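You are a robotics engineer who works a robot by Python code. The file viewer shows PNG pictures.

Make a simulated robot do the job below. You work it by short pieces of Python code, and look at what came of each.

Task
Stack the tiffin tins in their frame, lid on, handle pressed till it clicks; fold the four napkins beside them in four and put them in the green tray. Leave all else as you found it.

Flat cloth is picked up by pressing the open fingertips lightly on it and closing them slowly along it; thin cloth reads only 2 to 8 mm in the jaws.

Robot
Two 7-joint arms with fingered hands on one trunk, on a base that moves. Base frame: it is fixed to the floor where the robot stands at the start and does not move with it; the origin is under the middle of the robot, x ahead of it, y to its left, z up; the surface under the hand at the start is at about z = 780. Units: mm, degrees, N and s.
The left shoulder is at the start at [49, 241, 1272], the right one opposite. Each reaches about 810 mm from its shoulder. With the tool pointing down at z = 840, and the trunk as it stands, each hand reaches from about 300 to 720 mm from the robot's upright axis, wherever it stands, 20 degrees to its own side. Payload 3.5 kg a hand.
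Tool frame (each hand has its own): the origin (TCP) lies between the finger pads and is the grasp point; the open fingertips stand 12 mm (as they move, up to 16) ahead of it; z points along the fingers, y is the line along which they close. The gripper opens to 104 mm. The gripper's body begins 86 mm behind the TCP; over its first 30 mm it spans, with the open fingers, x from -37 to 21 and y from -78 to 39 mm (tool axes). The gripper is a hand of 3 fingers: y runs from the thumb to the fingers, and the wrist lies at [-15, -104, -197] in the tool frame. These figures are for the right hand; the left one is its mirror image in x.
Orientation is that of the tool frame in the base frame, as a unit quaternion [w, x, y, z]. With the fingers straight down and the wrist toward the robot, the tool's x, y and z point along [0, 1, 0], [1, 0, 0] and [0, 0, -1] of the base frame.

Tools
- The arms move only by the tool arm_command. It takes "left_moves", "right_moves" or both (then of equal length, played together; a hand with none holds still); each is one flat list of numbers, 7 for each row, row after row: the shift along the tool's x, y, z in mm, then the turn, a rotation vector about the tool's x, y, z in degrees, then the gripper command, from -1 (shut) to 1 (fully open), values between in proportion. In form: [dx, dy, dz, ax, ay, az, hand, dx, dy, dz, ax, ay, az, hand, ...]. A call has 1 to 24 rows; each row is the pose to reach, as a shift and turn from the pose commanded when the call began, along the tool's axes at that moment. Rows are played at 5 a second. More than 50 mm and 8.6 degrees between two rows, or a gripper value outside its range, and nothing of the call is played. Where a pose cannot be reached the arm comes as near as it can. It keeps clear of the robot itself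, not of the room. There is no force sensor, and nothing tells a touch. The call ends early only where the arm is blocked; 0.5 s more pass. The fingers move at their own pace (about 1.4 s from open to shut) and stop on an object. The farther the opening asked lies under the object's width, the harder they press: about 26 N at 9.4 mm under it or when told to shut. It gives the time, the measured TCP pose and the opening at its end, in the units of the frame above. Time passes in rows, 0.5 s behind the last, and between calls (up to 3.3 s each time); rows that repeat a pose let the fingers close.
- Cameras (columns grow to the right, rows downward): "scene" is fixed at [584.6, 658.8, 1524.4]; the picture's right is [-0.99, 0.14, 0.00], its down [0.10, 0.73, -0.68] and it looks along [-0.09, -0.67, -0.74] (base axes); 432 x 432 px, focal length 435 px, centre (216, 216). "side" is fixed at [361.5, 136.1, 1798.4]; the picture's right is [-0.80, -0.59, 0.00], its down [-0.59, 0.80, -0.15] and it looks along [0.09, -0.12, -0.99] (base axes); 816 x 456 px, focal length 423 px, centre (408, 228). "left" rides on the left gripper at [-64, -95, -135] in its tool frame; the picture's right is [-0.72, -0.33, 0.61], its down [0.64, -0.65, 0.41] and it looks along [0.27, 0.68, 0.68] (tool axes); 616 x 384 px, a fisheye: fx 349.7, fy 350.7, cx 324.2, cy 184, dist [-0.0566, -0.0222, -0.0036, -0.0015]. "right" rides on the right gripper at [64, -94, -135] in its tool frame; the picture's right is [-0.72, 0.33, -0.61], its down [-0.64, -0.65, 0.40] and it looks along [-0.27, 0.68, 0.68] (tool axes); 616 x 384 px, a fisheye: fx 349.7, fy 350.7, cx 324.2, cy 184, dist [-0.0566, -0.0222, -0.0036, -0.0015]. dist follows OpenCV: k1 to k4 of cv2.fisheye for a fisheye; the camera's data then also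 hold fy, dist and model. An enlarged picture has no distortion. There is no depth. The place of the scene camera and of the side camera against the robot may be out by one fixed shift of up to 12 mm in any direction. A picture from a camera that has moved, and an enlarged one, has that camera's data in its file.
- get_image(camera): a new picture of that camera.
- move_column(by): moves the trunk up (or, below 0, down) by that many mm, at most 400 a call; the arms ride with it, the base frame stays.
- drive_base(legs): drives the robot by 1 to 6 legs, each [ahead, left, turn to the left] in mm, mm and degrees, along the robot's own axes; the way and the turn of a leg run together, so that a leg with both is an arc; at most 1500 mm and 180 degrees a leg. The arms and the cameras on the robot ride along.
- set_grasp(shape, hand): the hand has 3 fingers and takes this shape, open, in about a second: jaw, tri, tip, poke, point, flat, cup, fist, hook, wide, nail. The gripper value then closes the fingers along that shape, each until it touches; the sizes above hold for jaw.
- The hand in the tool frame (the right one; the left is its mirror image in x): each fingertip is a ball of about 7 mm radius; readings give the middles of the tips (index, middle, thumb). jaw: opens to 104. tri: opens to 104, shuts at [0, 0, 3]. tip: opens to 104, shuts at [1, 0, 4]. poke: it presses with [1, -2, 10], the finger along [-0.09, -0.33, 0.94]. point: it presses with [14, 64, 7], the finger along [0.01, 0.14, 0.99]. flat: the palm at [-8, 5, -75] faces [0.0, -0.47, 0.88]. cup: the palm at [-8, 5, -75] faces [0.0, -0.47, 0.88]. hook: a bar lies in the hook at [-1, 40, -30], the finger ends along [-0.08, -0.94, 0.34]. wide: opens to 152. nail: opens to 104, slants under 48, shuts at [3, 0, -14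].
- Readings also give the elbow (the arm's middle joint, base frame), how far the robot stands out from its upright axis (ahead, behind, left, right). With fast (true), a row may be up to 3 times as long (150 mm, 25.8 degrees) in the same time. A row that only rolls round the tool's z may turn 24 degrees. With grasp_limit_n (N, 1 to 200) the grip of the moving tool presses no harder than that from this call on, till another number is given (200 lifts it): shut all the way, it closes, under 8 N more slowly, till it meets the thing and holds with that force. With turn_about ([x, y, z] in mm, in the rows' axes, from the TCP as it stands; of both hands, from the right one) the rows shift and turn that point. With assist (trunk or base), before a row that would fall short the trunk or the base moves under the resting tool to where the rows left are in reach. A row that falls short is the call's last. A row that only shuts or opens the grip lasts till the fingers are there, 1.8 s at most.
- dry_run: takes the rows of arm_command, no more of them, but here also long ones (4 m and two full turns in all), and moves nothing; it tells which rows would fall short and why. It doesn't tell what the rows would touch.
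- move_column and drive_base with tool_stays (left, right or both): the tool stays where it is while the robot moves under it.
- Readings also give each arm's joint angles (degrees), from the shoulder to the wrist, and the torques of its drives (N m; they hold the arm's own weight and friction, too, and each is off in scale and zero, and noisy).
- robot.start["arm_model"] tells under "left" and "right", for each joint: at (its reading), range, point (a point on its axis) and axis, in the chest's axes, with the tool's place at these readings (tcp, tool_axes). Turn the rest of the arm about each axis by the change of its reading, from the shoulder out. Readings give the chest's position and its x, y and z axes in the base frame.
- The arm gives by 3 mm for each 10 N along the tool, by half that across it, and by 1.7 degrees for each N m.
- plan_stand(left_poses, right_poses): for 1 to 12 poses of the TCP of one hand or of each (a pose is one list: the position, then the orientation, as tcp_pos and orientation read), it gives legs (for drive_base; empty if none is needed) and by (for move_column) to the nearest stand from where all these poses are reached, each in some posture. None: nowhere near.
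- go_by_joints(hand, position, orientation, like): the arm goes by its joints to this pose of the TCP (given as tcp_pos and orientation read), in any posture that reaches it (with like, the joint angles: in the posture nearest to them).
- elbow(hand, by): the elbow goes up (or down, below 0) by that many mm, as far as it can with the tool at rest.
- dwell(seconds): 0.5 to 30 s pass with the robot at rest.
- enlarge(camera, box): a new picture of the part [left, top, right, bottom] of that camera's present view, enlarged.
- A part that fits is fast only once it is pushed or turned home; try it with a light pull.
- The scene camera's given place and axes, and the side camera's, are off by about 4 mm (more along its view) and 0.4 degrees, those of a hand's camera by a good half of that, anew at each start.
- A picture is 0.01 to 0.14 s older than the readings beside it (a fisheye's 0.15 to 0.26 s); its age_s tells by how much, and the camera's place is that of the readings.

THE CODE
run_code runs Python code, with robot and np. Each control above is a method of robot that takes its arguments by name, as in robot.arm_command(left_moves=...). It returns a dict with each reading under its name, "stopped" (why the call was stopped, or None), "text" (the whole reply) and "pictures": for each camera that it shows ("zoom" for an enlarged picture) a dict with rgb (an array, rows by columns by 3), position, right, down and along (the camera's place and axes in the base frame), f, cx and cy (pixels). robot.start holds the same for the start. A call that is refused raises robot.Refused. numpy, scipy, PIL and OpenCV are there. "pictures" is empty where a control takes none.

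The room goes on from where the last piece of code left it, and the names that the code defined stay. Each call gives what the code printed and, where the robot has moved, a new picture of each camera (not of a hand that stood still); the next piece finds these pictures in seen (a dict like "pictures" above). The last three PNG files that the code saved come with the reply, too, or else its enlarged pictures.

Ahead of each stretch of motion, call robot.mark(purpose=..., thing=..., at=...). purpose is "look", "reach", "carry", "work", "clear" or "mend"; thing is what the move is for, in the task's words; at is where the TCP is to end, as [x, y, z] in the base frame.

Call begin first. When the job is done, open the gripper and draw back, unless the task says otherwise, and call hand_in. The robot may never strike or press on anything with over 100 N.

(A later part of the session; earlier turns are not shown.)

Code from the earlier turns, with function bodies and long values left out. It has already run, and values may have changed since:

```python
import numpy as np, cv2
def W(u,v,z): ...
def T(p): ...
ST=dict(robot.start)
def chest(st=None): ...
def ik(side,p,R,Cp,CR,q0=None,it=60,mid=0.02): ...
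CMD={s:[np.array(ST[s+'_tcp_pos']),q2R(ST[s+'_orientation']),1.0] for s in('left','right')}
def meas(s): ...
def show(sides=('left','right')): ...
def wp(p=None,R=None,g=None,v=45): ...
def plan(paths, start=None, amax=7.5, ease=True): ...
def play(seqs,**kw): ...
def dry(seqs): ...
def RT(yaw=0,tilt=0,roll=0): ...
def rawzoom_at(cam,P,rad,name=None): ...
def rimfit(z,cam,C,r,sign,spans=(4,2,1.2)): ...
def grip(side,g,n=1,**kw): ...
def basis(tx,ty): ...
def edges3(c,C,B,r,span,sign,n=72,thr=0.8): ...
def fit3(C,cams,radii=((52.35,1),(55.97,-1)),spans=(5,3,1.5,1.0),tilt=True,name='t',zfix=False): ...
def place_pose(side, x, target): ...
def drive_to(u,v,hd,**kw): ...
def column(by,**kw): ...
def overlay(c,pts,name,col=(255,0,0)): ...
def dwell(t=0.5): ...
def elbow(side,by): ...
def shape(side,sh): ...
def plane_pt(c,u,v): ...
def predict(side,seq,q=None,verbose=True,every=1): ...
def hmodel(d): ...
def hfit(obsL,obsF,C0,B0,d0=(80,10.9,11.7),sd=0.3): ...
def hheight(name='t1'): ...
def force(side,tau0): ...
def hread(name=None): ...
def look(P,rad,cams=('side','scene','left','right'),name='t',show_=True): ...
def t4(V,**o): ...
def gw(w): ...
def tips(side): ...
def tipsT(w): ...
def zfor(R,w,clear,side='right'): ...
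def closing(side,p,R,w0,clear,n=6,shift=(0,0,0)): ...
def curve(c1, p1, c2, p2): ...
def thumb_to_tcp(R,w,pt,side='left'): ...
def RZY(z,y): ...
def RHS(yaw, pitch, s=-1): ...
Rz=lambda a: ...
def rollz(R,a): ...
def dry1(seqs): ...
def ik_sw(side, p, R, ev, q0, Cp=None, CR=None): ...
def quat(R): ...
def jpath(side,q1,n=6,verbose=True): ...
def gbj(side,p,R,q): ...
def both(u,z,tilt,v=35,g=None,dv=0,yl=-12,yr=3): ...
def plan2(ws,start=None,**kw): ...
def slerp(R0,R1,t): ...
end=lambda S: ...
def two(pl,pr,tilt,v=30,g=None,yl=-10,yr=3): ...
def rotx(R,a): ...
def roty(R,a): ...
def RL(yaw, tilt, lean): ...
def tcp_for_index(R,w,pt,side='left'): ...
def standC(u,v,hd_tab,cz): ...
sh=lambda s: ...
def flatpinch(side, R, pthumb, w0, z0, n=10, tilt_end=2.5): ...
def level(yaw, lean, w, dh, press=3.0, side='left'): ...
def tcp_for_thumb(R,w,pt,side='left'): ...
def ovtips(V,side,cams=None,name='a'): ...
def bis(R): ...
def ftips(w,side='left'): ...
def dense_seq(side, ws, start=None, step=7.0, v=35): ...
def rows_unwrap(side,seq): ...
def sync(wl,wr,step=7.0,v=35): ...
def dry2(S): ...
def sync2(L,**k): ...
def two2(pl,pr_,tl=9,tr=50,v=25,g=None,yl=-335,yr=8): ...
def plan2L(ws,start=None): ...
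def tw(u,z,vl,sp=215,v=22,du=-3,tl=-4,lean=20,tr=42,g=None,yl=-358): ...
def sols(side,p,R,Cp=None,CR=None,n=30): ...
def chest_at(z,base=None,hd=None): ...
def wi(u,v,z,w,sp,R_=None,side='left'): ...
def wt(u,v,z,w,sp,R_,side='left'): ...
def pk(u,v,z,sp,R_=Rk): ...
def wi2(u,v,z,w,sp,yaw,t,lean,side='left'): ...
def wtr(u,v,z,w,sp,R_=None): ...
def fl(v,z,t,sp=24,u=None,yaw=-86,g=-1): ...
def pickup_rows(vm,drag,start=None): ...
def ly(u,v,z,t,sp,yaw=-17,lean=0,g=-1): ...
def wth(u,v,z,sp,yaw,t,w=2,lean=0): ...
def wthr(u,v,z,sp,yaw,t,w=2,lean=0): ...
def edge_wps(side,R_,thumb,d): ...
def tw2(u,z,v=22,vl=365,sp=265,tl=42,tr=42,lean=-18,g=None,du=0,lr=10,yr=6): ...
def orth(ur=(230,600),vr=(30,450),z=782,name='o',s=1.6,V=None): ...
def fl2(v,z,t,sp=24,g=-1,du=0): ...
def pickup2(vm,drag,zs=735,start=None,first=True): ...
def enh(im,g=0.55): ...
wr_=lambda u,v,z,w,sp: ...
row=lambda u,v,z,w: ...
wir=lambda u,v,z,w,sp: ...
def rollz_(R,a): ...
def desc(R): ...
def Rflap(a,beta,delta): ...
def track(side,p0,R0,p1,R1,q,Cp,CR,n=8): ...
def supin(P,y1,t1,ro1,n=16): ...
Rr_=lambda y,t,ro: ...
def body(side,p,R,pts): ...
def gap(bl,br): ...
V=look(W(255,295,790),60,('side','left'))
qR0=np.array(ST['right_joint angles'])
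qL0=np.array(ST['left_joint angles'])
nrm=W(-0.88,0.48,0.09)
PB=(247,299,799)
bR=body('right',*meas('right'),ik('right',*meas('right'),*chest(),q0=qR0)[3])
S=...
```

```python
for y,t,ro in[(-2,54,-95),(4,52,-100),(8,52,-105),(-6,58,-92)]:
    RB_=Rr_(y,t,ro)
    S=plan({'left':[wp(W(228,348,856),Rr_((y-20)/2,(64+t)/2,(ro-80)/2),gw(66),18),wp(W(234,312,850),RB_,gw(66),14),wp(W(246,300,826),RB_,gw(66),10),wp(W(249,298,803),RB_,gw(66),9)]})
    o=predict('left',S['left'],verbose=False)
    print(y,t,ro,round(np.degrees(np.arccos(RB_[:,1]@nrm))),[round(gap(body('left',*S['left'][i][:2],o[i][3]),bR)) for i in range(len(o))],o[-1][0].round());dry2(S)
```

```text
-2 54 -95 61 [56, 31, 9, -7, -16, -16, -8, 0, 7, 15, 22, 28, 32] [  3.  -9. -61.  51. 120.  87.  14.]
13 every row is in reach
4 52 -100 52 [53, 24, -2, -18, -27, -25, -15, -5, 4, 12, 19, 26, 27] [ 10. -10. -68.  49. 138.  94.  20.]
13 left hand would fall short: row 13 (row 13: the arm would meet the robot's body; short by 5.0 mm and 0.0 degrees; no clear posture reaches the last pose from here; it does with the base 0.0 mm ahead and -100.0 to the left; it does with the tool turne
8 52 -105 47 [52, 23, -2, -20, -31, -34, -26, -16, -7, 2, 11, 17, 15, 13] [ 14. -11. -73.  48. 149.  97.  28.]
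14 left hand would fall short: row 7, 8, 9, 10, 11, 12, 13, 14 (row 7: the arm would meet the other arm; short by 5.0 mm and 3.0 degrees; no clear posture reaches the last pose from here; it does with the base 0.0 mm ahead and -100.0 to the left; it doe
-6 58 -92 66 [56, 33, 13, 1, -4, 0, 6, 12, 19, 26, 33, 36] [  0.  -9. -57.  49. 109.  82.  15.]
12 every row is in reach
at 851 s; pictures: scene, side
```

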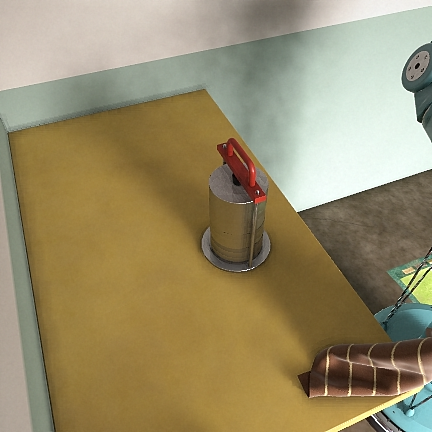

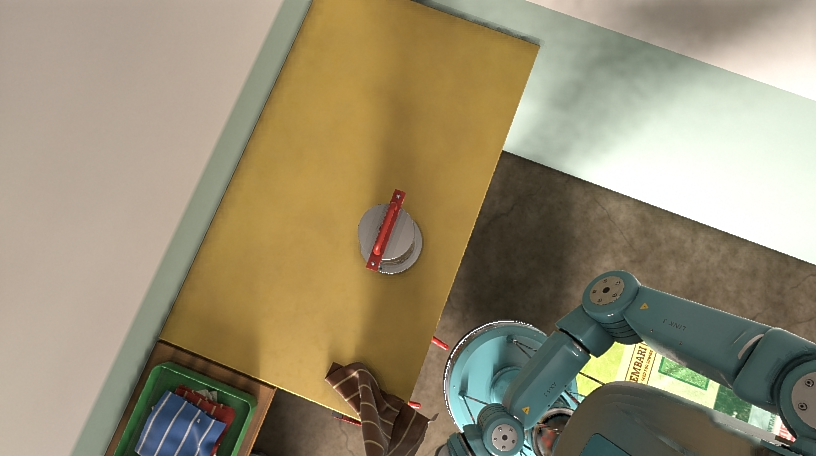

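```python
for base in[(-80,116),(-85,90)]:
  Cp,CR=chest_at(1374,base)
  q,e,mg,ptsR=ik('right',*meas('right'),Cp,CR,q0=qR0);bR2=body('right',*meas('right'),ptsR);print(base,'R',round(e,1),round(mg),q.round(),T(ptsR[3]).round(),'brush',np.hypot(base[0]-219,base[1]-143).round())
  q1,e,mg,pts=ik('left',*meas('left'),Cp,CR,q0=qL0);print('  L now',round(e,1),round(mg),q1.round())
  for y,t,ro in[(10,66,-95),(20,66,-100),(25,62,-100),(30,66,-105)]:
    R_=Rr_(y,t,ro);out=[]
    for P in[(212,290,815),(246,298,799)]:
        q,e,mg,pts=ik('left',W(*P),R_,Cp,CR,q0=q1);out.append((round(e,1),round(mg),round(gap(body('left',W(*P),R_,pts),bR2)),T(pts[5]).round()))
    print('  ',y,t,ro,round(np.degrees(np.arccos(R_[:,1]@nrm))),out,q.round())
```

```text
(-80, 116) R 0.0 17 [ 27.  -6. -78.  74. -75. -22.  68.] [  91.  -68. 1111.] brush 300.0
  L now 0.0 32 [-33.   9.  -9.  82.  53.  37.  30.]
   10 66 -95 50 [(np.float64(0.0), 10, 58, array([ 50., 155., 890.])), (np.float64(0.0), 10, 58, array([ 84., 163., 874.]))] [ -9. -13. -21.  49.  82.  72.  28.]
   20 66 -100 39 [(np.float64(0.0), 8, 50, array([ 80., 130., 898.])), (np.float64(0.0), 7, 58, array([114., 138., 882.]))] [ -3. -16. -23.  43.  94.  80.  33.]
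   25 62 -100 34 [(np.float64(0.0), 8, 42, array([100., 121., 911.])), (np.float64(0.0), 7, 41, array([134., 129., 895.]))] [ -1. -16. -23.  44. 101.  83.  29.]
   30 66 -105 31 [(np.float64(0.0), 6, 42, array([113., 112., 907.])), (np.float64(0.0), 4, 25, array([147., 120., 891.]))] [  4. -19. -22.  35. 103.  86.  41.]
(-85, 90) R 0.0 12 [ 29. -11. -80.  66. -79. -23.  73.] [  92.  -66. 1122.] brush 309.0
  L now 0.0 33 [-33.  11.  -8.  81.  54.  36.  33.]
   10 66 -95 50 [(np.float64(0.0), 12, 58, array([ 50., 155., 890.])), (np.float64(0.0), 12, 58, array([ 84., 163., 874.]))] [-11. -11. -17.  54.  81.  68.  27.]
   20 66 -100 39 [(np.float64(0.0), 10, 50, array([ 80., 130., 898.])), (np.float64(0.0), 9, 58, array([114., 138., 882.]))] [ -5. -14. -19.  49.  92.  76.  31.]
   25 62 -100 34 [(np.float64(0.0), 9, 42, array([100., 121., 911.])), (np.float64(0.0), 8, 47, array([134., 129., 895.]))] [ -3. -15. -19.  50.  99.  80.  26.]
   30 66 -105 31 [(np.float64(0.0), 8, 42, array([113., 112., 907.])), (np.float64(0.0), 7, 34, array([147., 120., 891.]))] [  1. -16. -19.  42. 101.  83.  37.]
at 851 s; pictures: none, as the robot has not moved
```

```python
robot.mark(purpose='reach',thing='brown napkin',at=meas('left')[0].tolist())
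drive_to(-80,116,14.4,tool_stays='both');show()
print(CMD['right'][2],CMD['left'][2])
V=look(W(250,292,800),60,('side','left'))
```

```text
left uvz [215.8 394.9 842.4] err [0. 0. 0.] rot [0. 0. 0.] w 43.2 q [-32.   8.  -8.  82.  53.  37.  30.] elb [-182.  398. 1108.]
right uvz [ 316.4  365.3 1024.5] err [0. 0. 0.] rot [0. 0. 0.] w 0.0 q [ 24.  -7. -72.  73. -78. -17.  64.] elb [  71.  -62. 1103.]
t 854.9 base [-73.9 112.6] 14.5 chest [ -65.1  115.2 1373.6] stopped None
-1.0 -0.15384615384615385
views ['side', 'left']
at 856 s; pictures: scene, side, t_f.png, t_h.png
```

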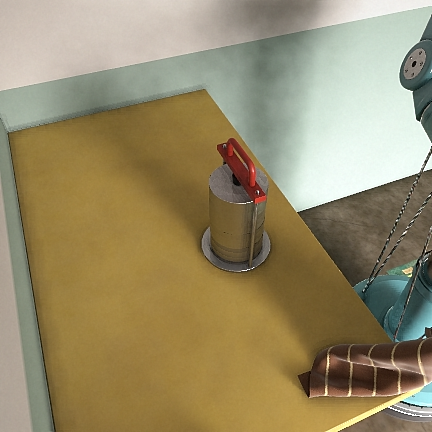

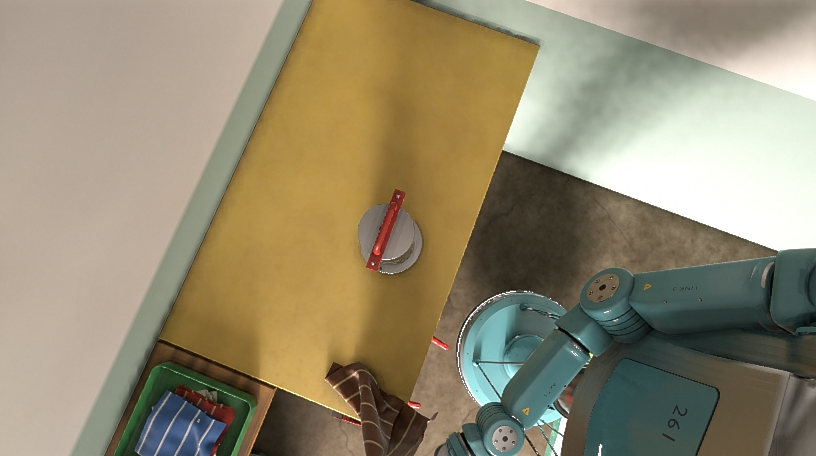

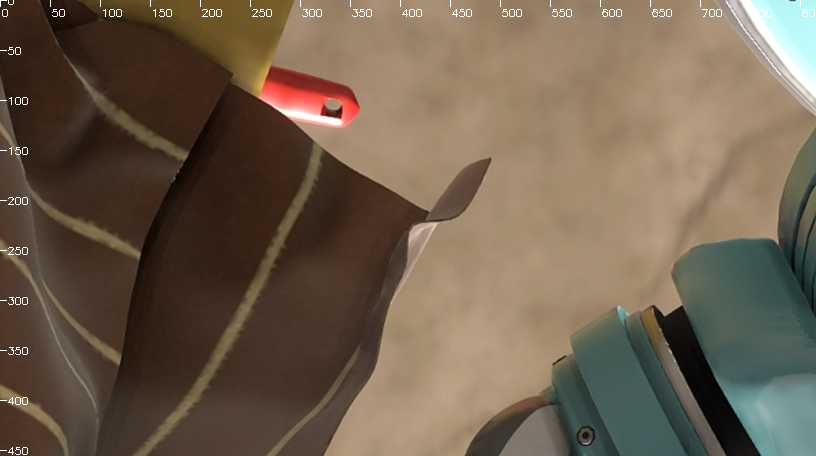

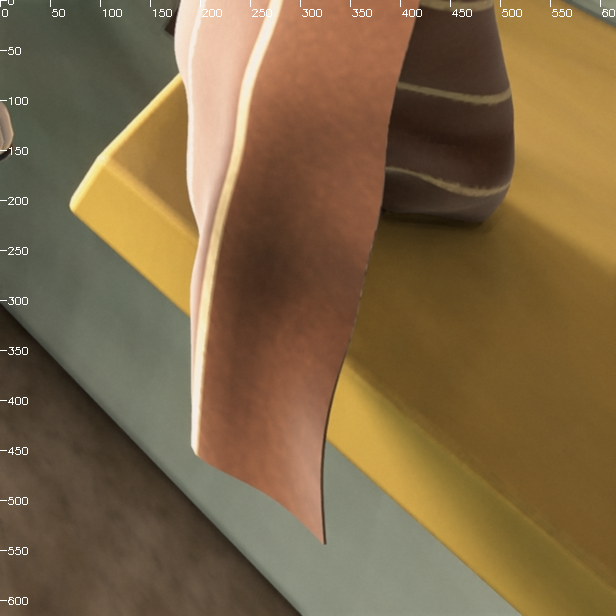

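```python
print('tip',t4(V,side=(491,158),left=(325,544)));print('s1',t4(V,side=(428,212),left=(195,455)))
RB_=Rr_(22,65,-100)
robot.mark(purpose='reach',thing='brown napkin',at=W(245,297,799).tolist())
S=plan({'left':[wp(W(197,338,826),Rr_(4,65,-92),gw(60),22),wp(W(203,284,816),RB_,gw(60),15),wp(W(245,296,799),RB_,gw(60),9)]})
bR=body('right',*meas('right'),ik('right',*meas('right'),*chest(),q0=ST['right_joint angles'])[3])
o=predict('left',S['left'],every=5);print([round(gap(body('left',*S['left'][i][:2],o[i][3]),bR)) for i in range(len(o))])
for p,R_,g in S['left'][4:]: print(T(p+ftips((g+1)*52)@R_.T)[[0,2]].round().ravel())
if dry2(S):
    play(S);show(('left',));print(tips('left').round(1))
    V=look(W(248,292,800),60,('side','left'))
```

```text
tip (array([234.2, 269. , 792.1]), array([0.1, 0.1]))
s1 (array([243.1, 293. , 774.7]), array([1.1, 1.1]))
l 0 [211. 388. 840.] e 0.0 mg 28 elb [-184.  379. 1107.] wr [ -0. 346. 898.] frame 457 [-32.   5.  -7.  82.  55.  38.  29.]
l 5 [197. 322. 824.] e 0.0 mg 14 elb [-137.  298. 1091.] wr [ 36. 188. 901.] frame 410 [-22.  -9. -21.  70.  82.  69.  21.]
l 10 [219. 287. 809.] e 0.0 mg 14 elb [ -38.  290. 1077.] wr [ 94. 123. 895.] frame 354 [ -1.  -9. -44.  51. 114.  93.  33.]
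l 14 [245. 296. 799.] e 0.0 mg 15 elb [  -5.  290. 1079.] wr [120. 132. 885.] frame 338 [  5.  -8. -47.  43. 121.  91.  36.]
[64, 54, 45, 40, 37, 39, 43, 48, 49, 51, 53, 55, 56, 51, 48]
[200. 373. 828. 204. 298. 826.]
[196. 360. 825. 208. 285. 825.]
[193. 345. 822. 212. 273. 825.]
[191. 331. 819. 216. 260. 824.]
[193. 320. 813. 223. 251. 820.]
[200. 322. 810. 230. 253. 817.]
[208. 324. 807. 238. 255. 814.]
[216. 326. 804. 245. 257. 811.]
[223. 328. 801. 253. 259. 808.]
[231. 331. 798. 260. 262. 805.]
[234. 332. 797. 264. 263. 804.]
15 every row is in reach
left uvz [244.9 295.7 799.2] err [-0.1 -0.3  0.2] rot [ 0.1  0.1 -0.3] w 59.4 q [ 13.  -4. -70.  44. 144.  98.  42.] elb [  24.  307. 1081.]
t 861.3 base [-73.9 112.6] 14.5 chest [ -65.2  114.9 1373.7] stopped None
[[234.4 331.3 797.4]
 [229.5 327.1 781.4]
 [264.2 264.4 803.7]]
views ['side', 'left']
at 861 s; pictures: scene, left, side, t_f.png, t_h.png
```

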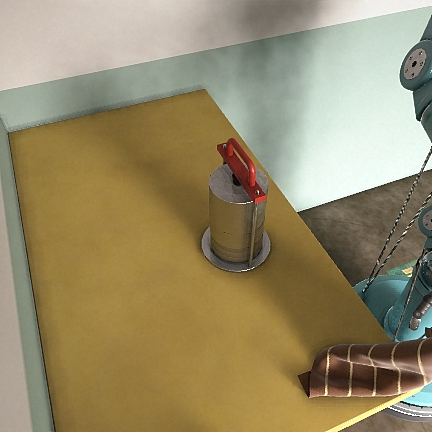

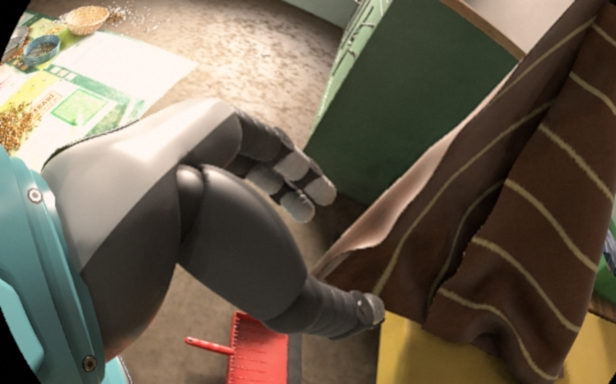

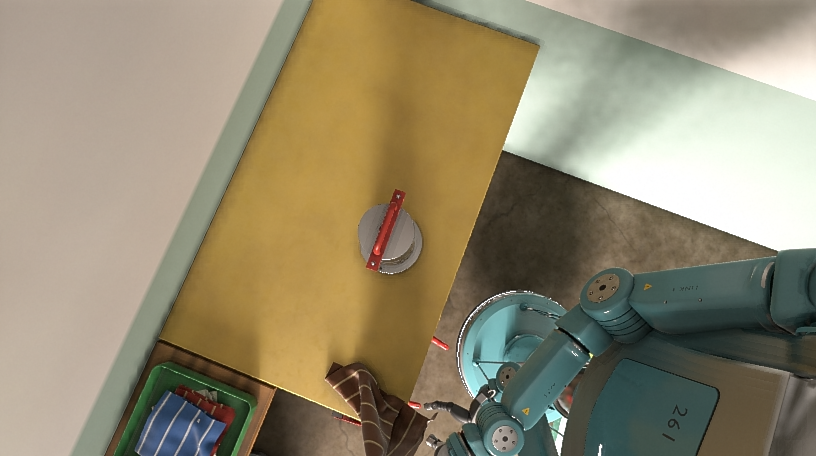

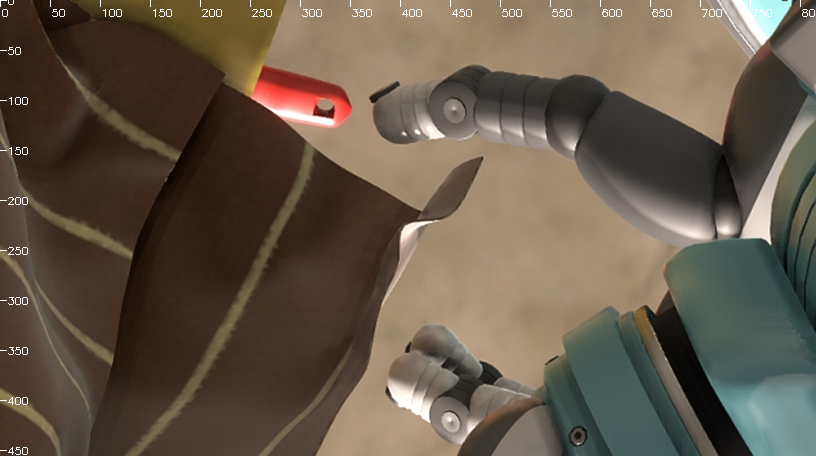

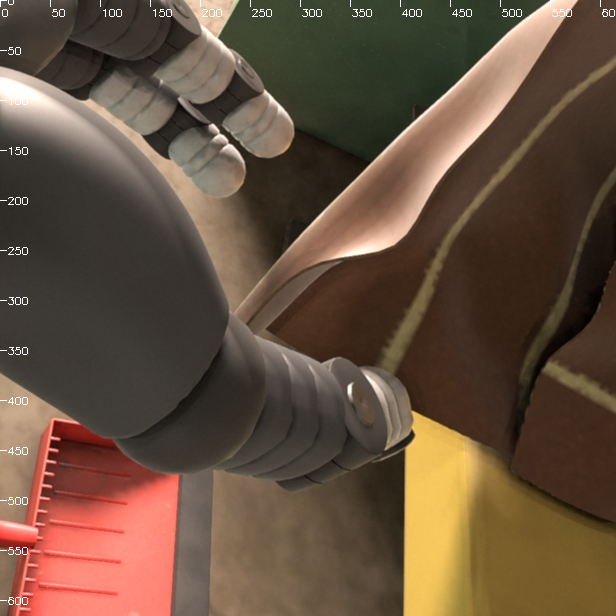

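```python
Pp=W(245,296,803)
S={'left':[(Pp,RB_,gw(w)) for w in(46,34,24,15,7,0,0)]}
play(S,grasp_limit_n=12);show(('left',));print(tips('left').round(1))
V=look(W(248,292,802),60,('side','left'))
```

```text
left uvz [244.7 295.5 803.2] err [-0.3 -0.5  0.2] rot [ 0.1  0.1 -0.3] w 9.2 q [ 12.  -3. -70.  46. 144. 100.  41.] elb [  23.  312. 1080.]
t 865.0 base [-73.9 112.6] 14.5 chest [ -65.2  115.  1373.7] stopped None
[[246.2 304.5 805.3]
 [240.8 300.  790.6]
 [248.2 290.4 804.6]]
views ['side', 'left']
at 868 s; pictures: scene, left, side, t_f.png, t_h.png
```

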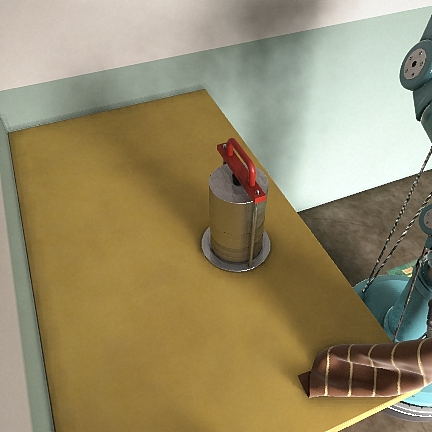

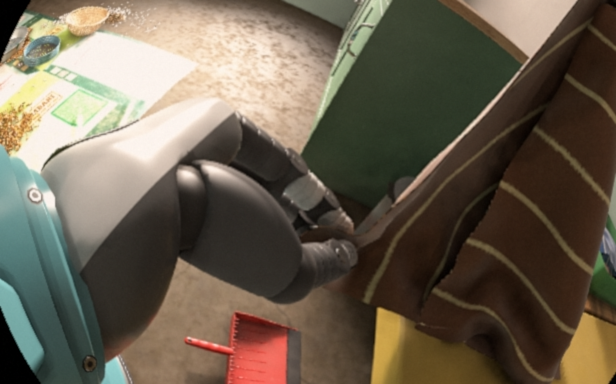

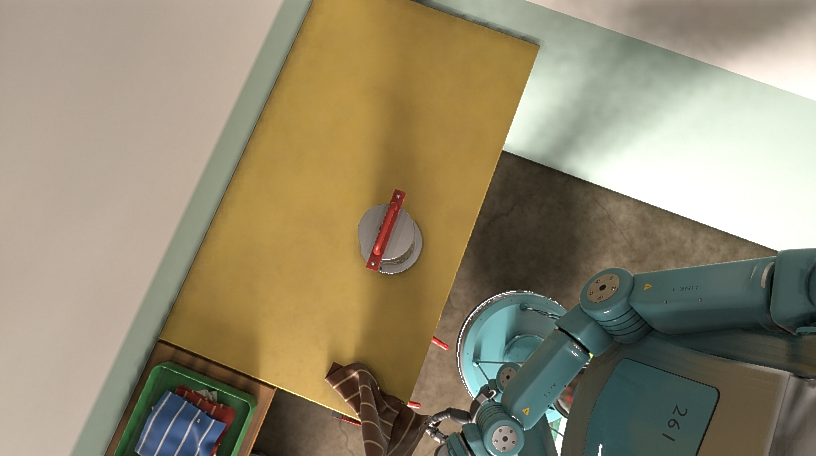

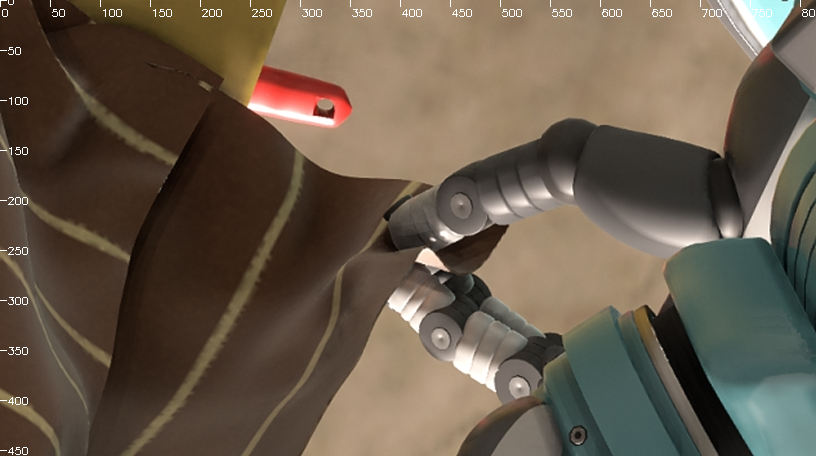

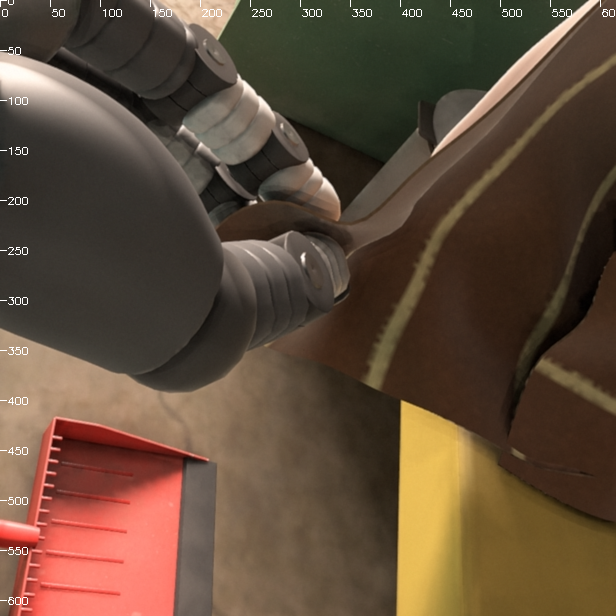

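```python
robot.mark(purpose='work',thing='brown napkin',at=W(285,250,1066).tolist())
S=plan({'left':[wp(W(250,308,815),Rr_(10,62,-85),-1,26),wp(W(262,303,880),Rr_(-5,55,-50),-1,26),wp(W(275,277,975),RL(-6,46,-18),-1,26),wp(W(285,250,1066),RL(-6,42,-12),-1,22)],
        'right':[wp(W(300,250,1027),Rr_(24,56,-28),-1,26),wp(W(292,140,1032),Rr_(16,48,-10),-1,26),wp(W(288,60,1050),RL(9,44,6),-1,26),wp(W(285,14,1066),RL(6,42,12),-1,22)]})
oL=predict('left',S['left'],every=5);oR=predict('right',S['right'],every=5)
print([round(gap(body('left',*S['left'][i][:2],oL[i][3]),body('right',*S['right'][i][:2],oR[i][3]))) for i in range(len(oL))])
print([round(np.linalg.norm(a[0]-b[0])) for a,b in zip(S['left'],S['right'])]);dry2(S)
```

```text
l 0 [246. 298. 804.] e 0.0 mg 15 elb [  21.  318. 1079.] wr [116. 137. 888.] frame 343 [ 12.  -2. -71.  47. 143. 100.  39.]
l 5 [252. 308. 822.] e 0.0 mg 15 elb [   6.  382. 1075.] wr [ 77. 185. 888.] frame 368 [ 10.  10. -78.  62. 133. 100.  17.]
l 10 [262. 303. 877.] e 0.0 mg 16 elb [  14.  466. 1097.] wr [ 51. 247. 927.] frame 359 [ 13.  27. -88.  84. 119.  99. -16.]
l 15 [268. 293. 922.] e 0.0 mg 32 elb [  42.  546. 1153.] wr [ 54. 342. 962.] frame 347 [  23.   45. -102.   99.  105.   83.  -30.]
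l 20 [ 280.  265. 1015.] e 0.0 mg 20 elb [  61.  595. 1219.] wr [  84.  356. 1076.] frame 317 [  37.   58. -104.  124.  113.   67.  -55.]
l 23 [ 285.  250. 1066.] e 0.0 mg 8 elb [  74.  592. 1225.] wr [  87.  327. 1137.] frame 307 [  41.   57. -101.  136.  127.   73.  -70.]
r 0 [ 314.  350. 1025.] e 0.0 mg 18 elb [  66.  -75. 1097.] wr [ 172.  182. 1063.] frame 324 [ 23.  -5. -72.  77. -76. -18.  62.]
r 5 [ 298.  227. 1028.] e 0.0 mg 34 elb [   7. -161. 1077.] wr [ 124.   93. 1069.] frame 276 [ 10.  11. -67. 101. -69. -30.  60.]
r 10 [ 292.  143. 1032.] e 0.0 mg 30 elb [ -42. -192. 1077.] wr [  96.   51. 1089.] frame 215 [  1.  17. -60. 114. -65. -41.  63.]
r 15 [ 290.   98. 1039.] e 0.0 mg 24 elb [ -64. -209. 1082.] wr [  88.   26. 1102.] frame 188 [ -4.  20. -55. 120. -62. -45.  67.]
r 20 [ 287.   38. 1057.] e 0.0 mg 14 elb [ -76. -260. 1103.] wr [  86.  -33. 1127.] frame 164 [ -7.  31. -49. 130. -53. -46.  72.]
r 23 [ 285.   14. 1066.] e 0.0 mg 10 elb [ -77. -289. 1119.] wr [  87.  -63. 1137.] frame 159 [ -8.  37. -45. 134. -48. -44.  74.]
[31, 22, 21, 24, 35, 48, 53, 57, 59, 63, 67, 76, 86, 98, 111, 124, 138, 152, 160, 159, 157, 156, 155, 154]
[237, 230, 226, 225, 225, 226, 226, 225, 225, 224, 225, 226, 227, 228, 228, 229, 228, 228, 230, 231, 231, 232, 234, 236]
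24 every row is in reach
at 868 s; pictures: scene, side
```

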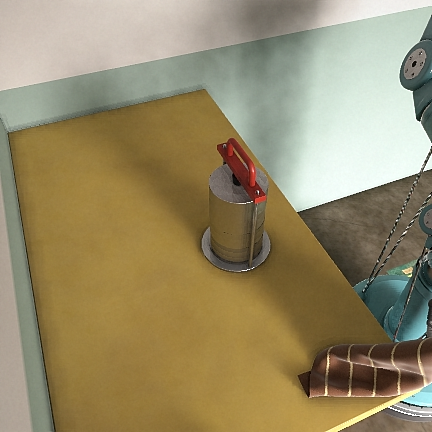

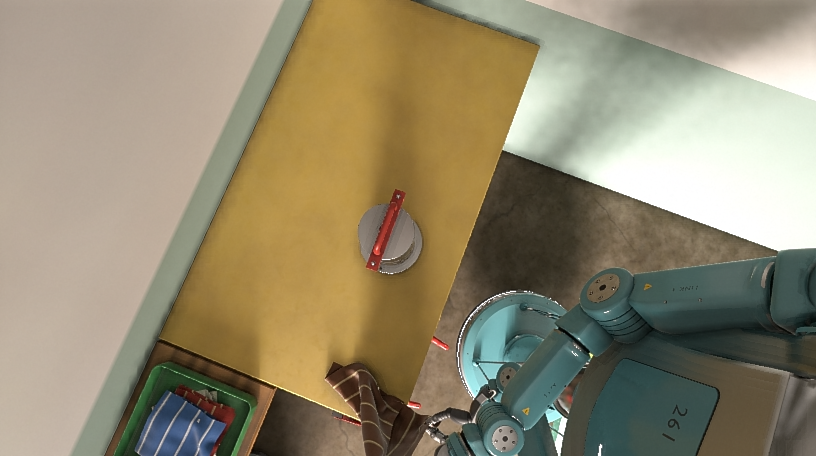

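```python
play(S);show()
V=look(W(290,135,930),230)
```

```text
left uvz [ 285.2  249.8 1066.2] err [ 0.2 -0.2  0.2] rot [-0.3 -0.1 -0.3] w 3.4 q [  40.   58. -100.  136.  127.   72.  -70.] elb [  72.  594. 1224.]
right uvz [ 284.7   14.4 1066.4] err [-0.3  0.4  0.4] rot [ 0.   0.  -0.2] w 0.0 q [ -4.  40. -51. 134. -49. -49.  79.] elb [ -57. -302. 1126.]
t 872.9 base [-73.9 112.6] 14.5 chest [ -65.2  115.2 1373.2] stopped None
views ['side', 'scene', 'left', 'right']
at 876 s; pictures: scene, right, left, side, t_f.png, t_h.png
```

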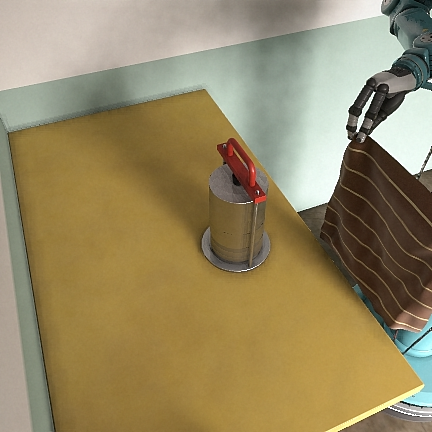

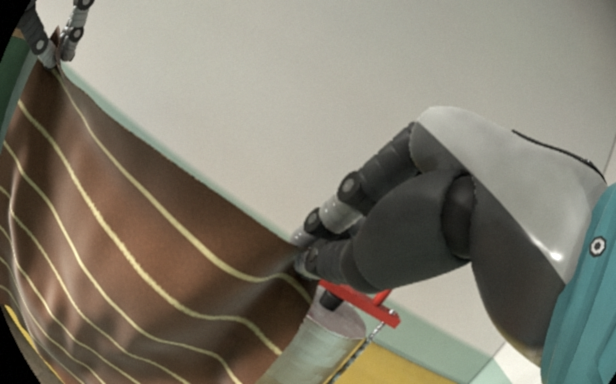

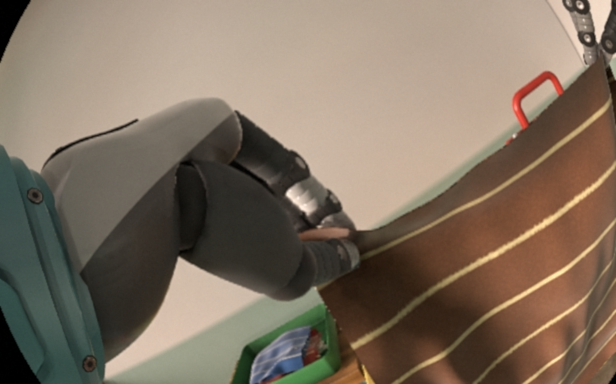

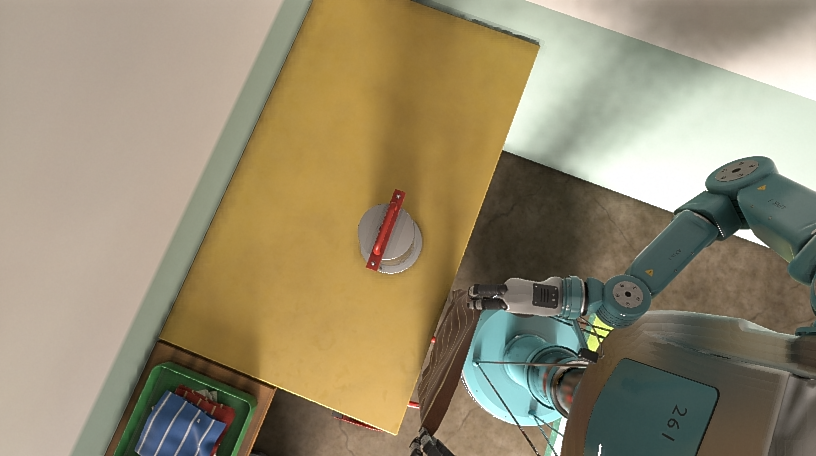

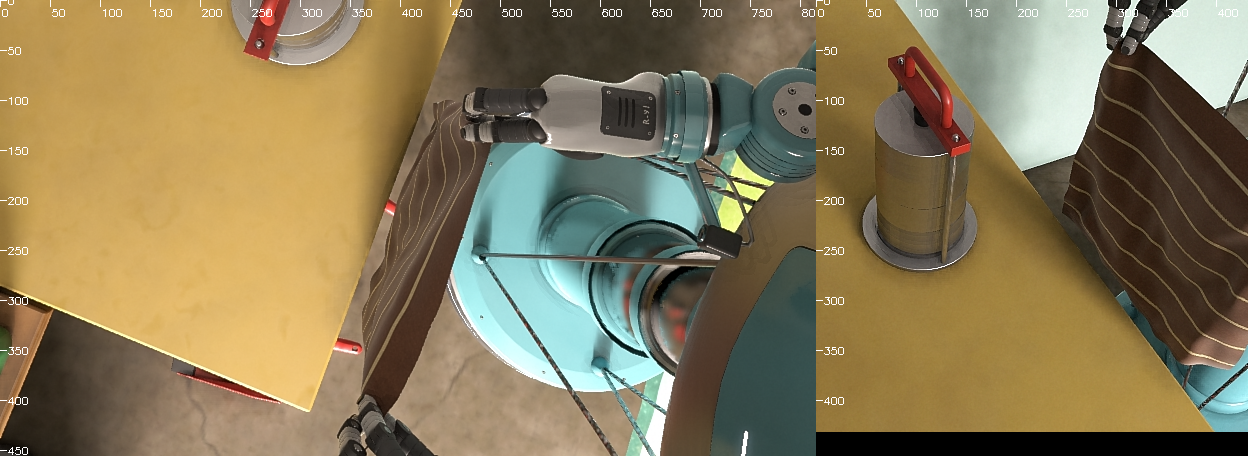

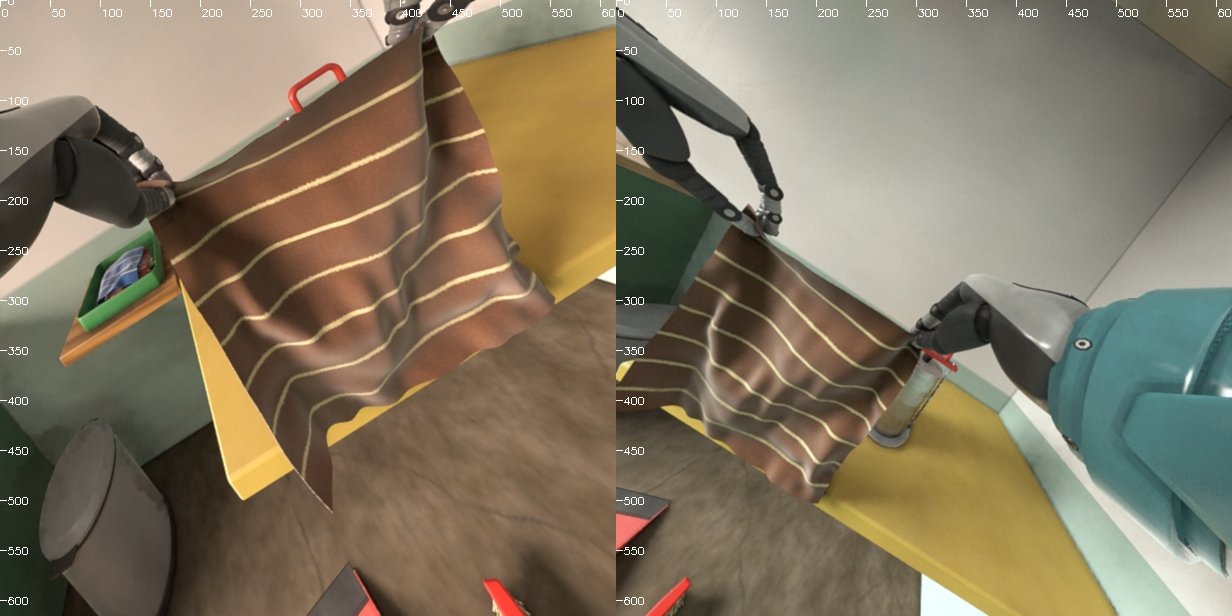

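```python
robot.mark(purpose='carry',thing='brown napkin',at=W(290,370,1066).tolist())
drive_to(-68,233,14.3);show()
VA=look(T(meas('right')[0]) if False else meas('right')[0]+[0,0,-20],50,('scene','left','right'),name='a')
VB=look(meas('left')[0]+[0,0,-20],50,('left','right'),name='b')
```

```text
left uvz [ 291.7  368.5 1065.8] err [0. 0. 0.] rot [0. 0. 0.] w 3.4 q [  40.   58. -100.  136.  127.   72.  -71.] elb [  81.  713. 1223.]
right uvz [ 291.2  133.2 1066.2] err [0. 0. 0.] rot [0. 0. 0.] w 0.0 q [ -4.  40. -51. 134. -50. -49.  79.] elb [ -51. -182. 1126.]
t 877.5 base [-70.5 234.4] 14.1 chest [ -58.5  235.1 1373.2] stopped None
views ['scene', 'left', 'right']
views ['left', 'right']
at 880 s; pictures: scene, right, left, side, a_f.png, a_h.png, b_h.png
```

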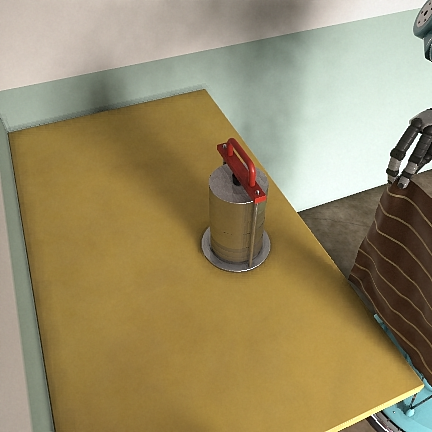

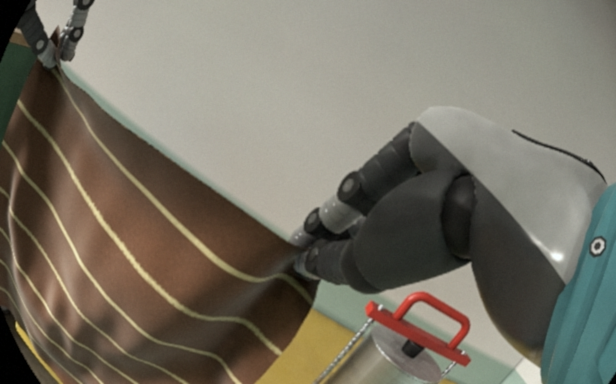

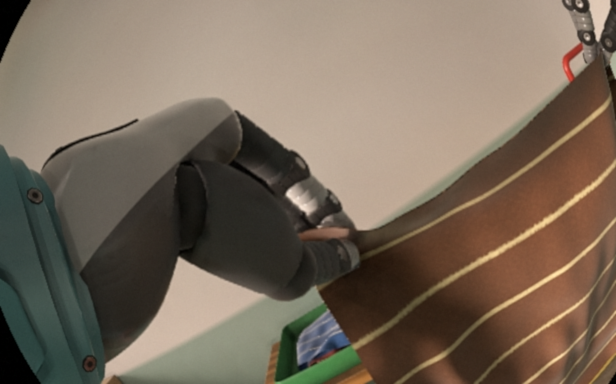

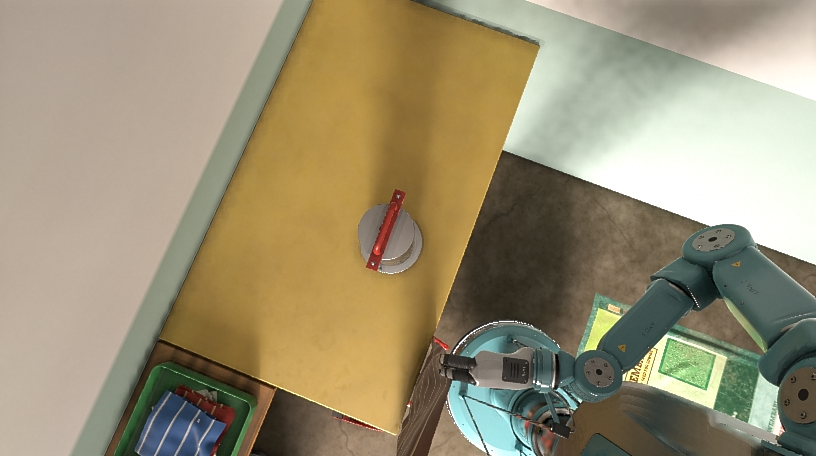

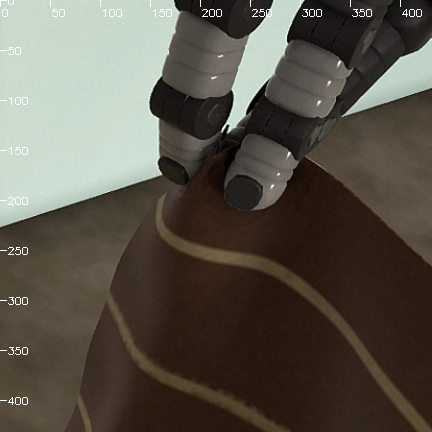

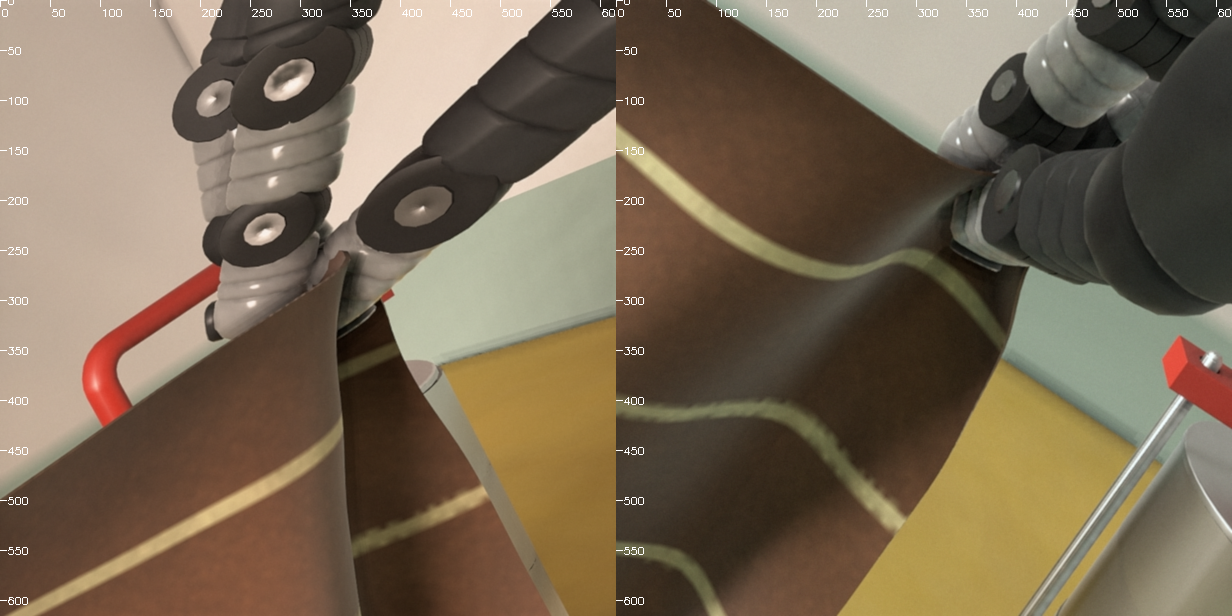

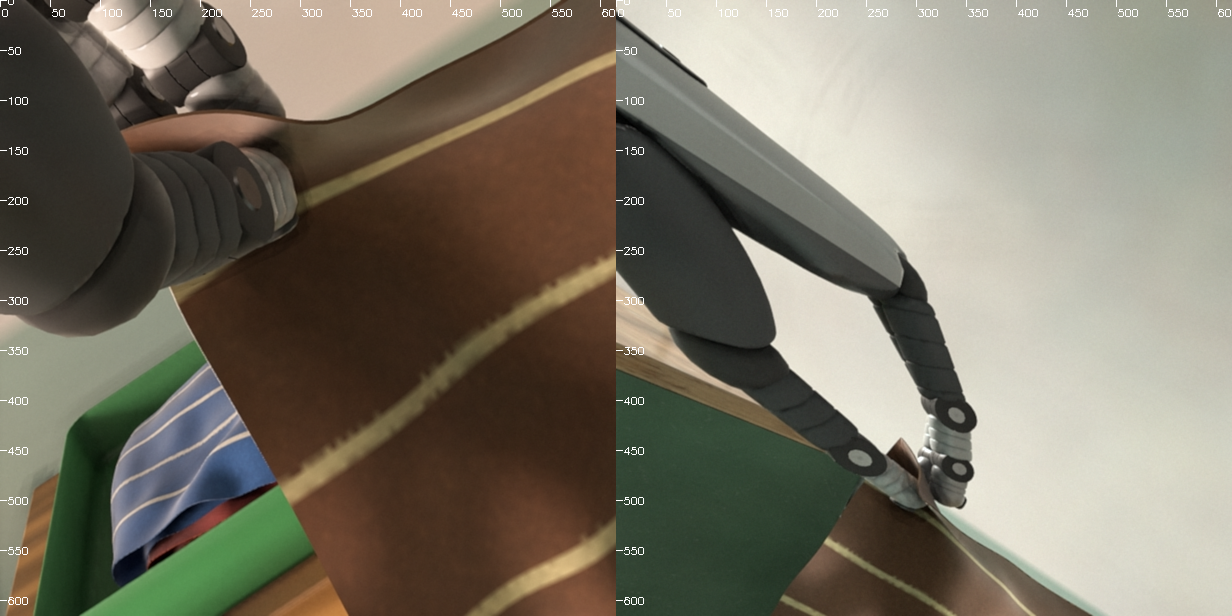

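```python
print('R s1',t4(VA,left=(402,350),right=(390,340)),'R s2',t4(VA,left=(487,492),right=(287,528)))
print('L s1',t4(VB,left=(178,296),right=(238,488)),'L s2',t4(VB,left=(285,492),right=(210,542)))
print(tips('right').round(),tips('left').round())
print('R stripe1');curve(VA['right'],[(20,150),(120,240),(220,271),(295,257),(350,290)],VA['scene'],[(165,195),(160,225),(185,250),(265,264),(320,305),(370,370),(425,428)])
print('L stripe1');curve(VB['left'],[(310,197),(400,158),(500,110),(600,62)],VB['right'],[(305,510),(320,522),(350,555),(385,590),(412,614)])
```

```text
R s1 (array([ 291.5,  117. , 1040.5]), array([1., 1.])) R s2 (array([ 292.8,  112.6, 1000.4]), array([0.3, 0.3]))
L s1 (array([ 282.8,  385.7, 1052.6]), array([3.1, 3.1])) L s2 (array([ 285.2,  390.1, 1015.1]), array([0.6, 0.6]))
[[ 294.  142. 1065.]
 [ 298.  124. 1063.]
 [ 290.  133. 1061.]] [[ 298.  360. 1069.]
 [ 298.  378. 1065.]
 [ 288.  367. 1060.]]
R stripe1
(20, 150) [ 281.6  188.5 1037.6] 0.0
(120, 240) [ 277.3  165.9 1036.1] 0.2
(220, 271) [ 282.1  149.3 1039.1] 0.0
(295, 257) [ 297.8  139.  1042.2] 0.0
(350, 290) [ 300.6  126.9 1041.6] 0.1
L stripe1
(310, 197) [ 301.8  358.6 1051.4] 0.0
(400, 158) [ 296.4  340.9 1050. ] 0.0
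(500, 110) [ 288.9  322.4 1049.9] 0.0
(600, 62) [ 283.7  304.9 1049.2] 0.0
at 880 s; pictures: none, as the robot has not moved
```

```python
def tw3(u,z,v=22,vl=358,sp=238,du=0,dz=0,g=None,ll=-14,lr=17,t=42): return wp(W(u,vl,z),RL(-6,t,ll),g,v),wp(W(u+du,vl-sp,z+dz),RL(6,t,lr),g,v)
ws=[tw3(276,1040,16,dz=10),tw3(341,1016,20,dz=9,du=3),tw3(387,987,20,dz=8,du=5),tw3(428,938,20,dz=6,du=7),tw3(468,899,18,dz=4,du=9),tw3(505,878,12,dz=2,du=10)]
S=plan2(ws)
oR=predict('right',S['right'],every=3);oL=predict('left',S['left'],every=6);dry2(S)
S_=plan2([tw3(530,880,12,dz=2,du=10)],start={s:S[s][-1] for s in S})
predict('right',S_['right'][-1:],q=oR[-1][0]);predict('left',S_['left'][-1:],q=oL[-1][0]);
```

```text
r 0 [ 285.  129. 1062.] e 0.0 mg 10 elb [ -57. -190. 1133.] wr [  89.   48. 1132.] frame 217 [ -5.  42. -50. 134. -51. -46.  82.]
r 3 [ 302.  120. 1037.] e 0.0 mg 17 elb [ -54. -197. 1138.] wr [ 110.   27. 1104.] frame 193 [ -5.  43. -47. 127. -54. -37.  92.]
r 6 [ 358.  120. 1018.] e 0.0 mg 28 elb [ -18. -180. 1126.] wr [ 166.   27. 1085.] frame 155 [  4.  39. -47. 116. -50. -32.  93.]
r 9 [405. 120. 982.] e 0.0 mg 43 elb [   3. -149. 1109.] wr [ 213.   27. 1049.] frame 128 [  8.  32. -45. 101. -56. -23.  99.]
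r 12 [442. 120. 937.] e 0.0 mg 45 elb [  19. -105. 1093.] wr [ 249.   27. 1004.] frame 109 [ 10.  22. -39.  83. -82. -13. 121.]
r 15 [479. 120. 901.] e 0.0 mg 18 elb [  80.  -96. 1111.] wr [287.  27. 968.] frame 94 [  24.   21.  -55.   64. -103.  -21.  154.]
r 18 [510. 120. 883.] e 0.0 mg 2 elb [ 139.  -74. 1140.] wr [318.  27. 950.] frame 79 [ 39.  18. -82.  46. -94. -34. 170.]
r 19 [515. 120. 880.] e 0.8 mg 0 elb [ 149.  -66. 1146.] wr [322.  28. 948.] frame 78 [ 42.  16. -89.  43. -90. -36. 172.]
l 0 [ 286.  365. 1059.] e 0.0 mg 9 elb [  79.  710. 1219.] wr [  89.  445. 1129.] frame 401 [  39.   57. -101.  135.  125.   72.  -70.]
l 6 [ 354.  358. 1009.] e 0.0 mg 27 elb [ 106.  685. 1205.] wr [ 159.  441. 1079.] frame 363 [ 42.  50. -98. 117. 127.  63. -60.]
l 12 [434. 358. 931.] e 0.0 mg 44 elb [ 135.  633. 1177.] wr [ 239.  441. 1001.] frame 346 [ 43.  37. -97.  86. 120.  52. -42.]
l 18 [500. 358. 880.] e 0.0 mg 46 elb [ 160.  563. 1157.] wr [304. 441. 950.] frame 345 [ 45.  23. -99.  54. 109.  44. -21.]
l 19 [505. 358. 878.] e 0.0 mg 45 elb [ 162.  556. 1156.] wr [309. 441. 948.] frame 345 [ 45.  22. -99.  52. 108.  43. -18.]
20 every row is in reach
r 0 [540. 120. 882.] e 9.5 mg 0 elb [ 158.  -51. 1151.] wr [343.  35. 958.] frame 72 [ 44.  13. -87.  38. -90. -33. 172.]
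l 0 [530. 358. 880.] e 0.0 mg 40 elb [ 172.  533. 1158.] wr [334. 441. 950.] frame 348 [  47.   17. -101.   42.  105.   41.  -11.]
at 880 s; pictures: scene, side
```

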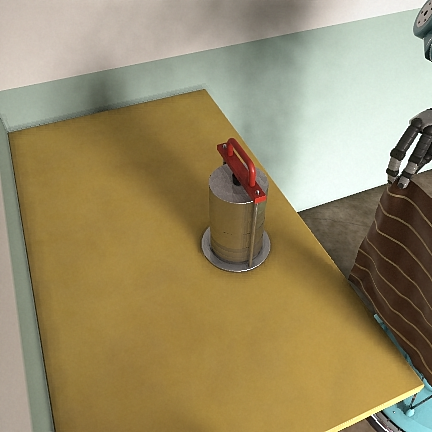

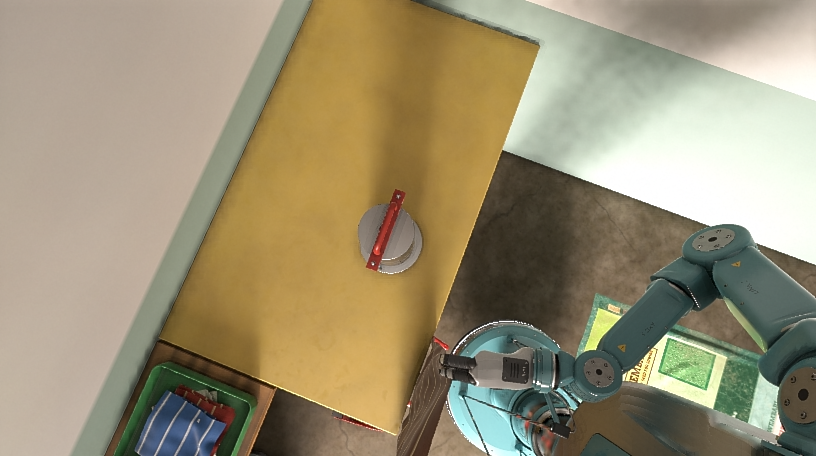

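```python
back=[tw3(470,892,22,du=6),tw3(405,885,22,du=0),tw3(352,850,18,du=-6),tw3(322,808,12,du=-10)]
for lr in(17,8):
    full=[tw3(276,1040,16,dz=10,lr=lr),tw3(341,1016,20,dz=9,du=3,lr=lr),tw3(387,987,20,dz=8,du=5,lr=lr),tw3(428,938,20,dz=6,du=7,lr=lr),tw3(468,899,18,dz=4,du=9,lr=lr),tw3(505,878,12,dz=2,du=10,lr=lr),tw3(532,878,12,dz=2,du=10,lr=lr)]
    dry2(plan2(full));dry2(plan2(full+back))
```

```text
23 every row is in reach
37 every row is in reach
23 every row is in reach
37 every row is in reach
at 880 s; pictures: scene, side
```

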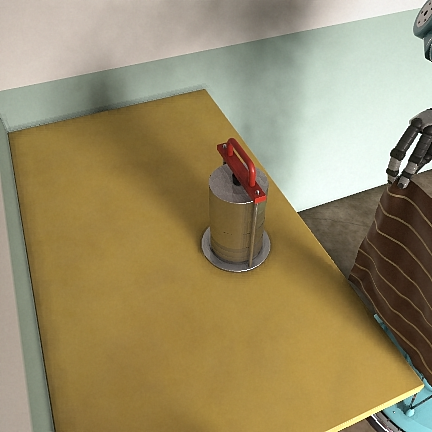

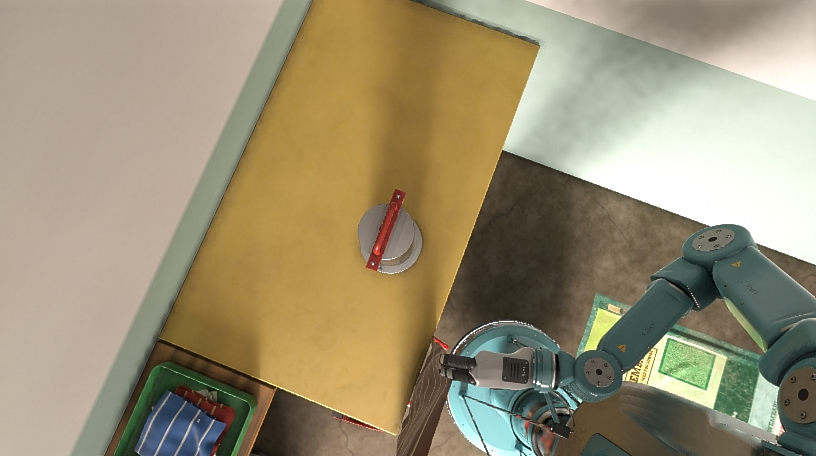

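```python
robot.mark(purpose='work',thing='brown napkin',at=W(505,358,878).tolist())
S=plan2(ws)
play(S);show();V=orth();V=look(W(330,240,780),200,('left','right'))
```

```text
left uvz [504.5 358.4 878. ] err [-0.5  0.4  0. ] rot [0.3 0.3 0.2] w 3.4 q [ 44.  22. -97.  52. 107.  42. -20.] elb [ 159.  558. 1154.]
right uvz [514.6 119.8 880.2] err [-0.4 -0.2  0.2] rot [-0.   0.  -0.3] w 0.0 q [ 42.  16. -88.  42. -91. -36. 172.] elb [ 147.  -66. 1144.]
t 884.1 base [-70.5 234.6] 14.1 chest [ -58.7  235.2 1373. ] stopped None
views []
at 885 s; pictures: scene, right, left, side, o.png
```

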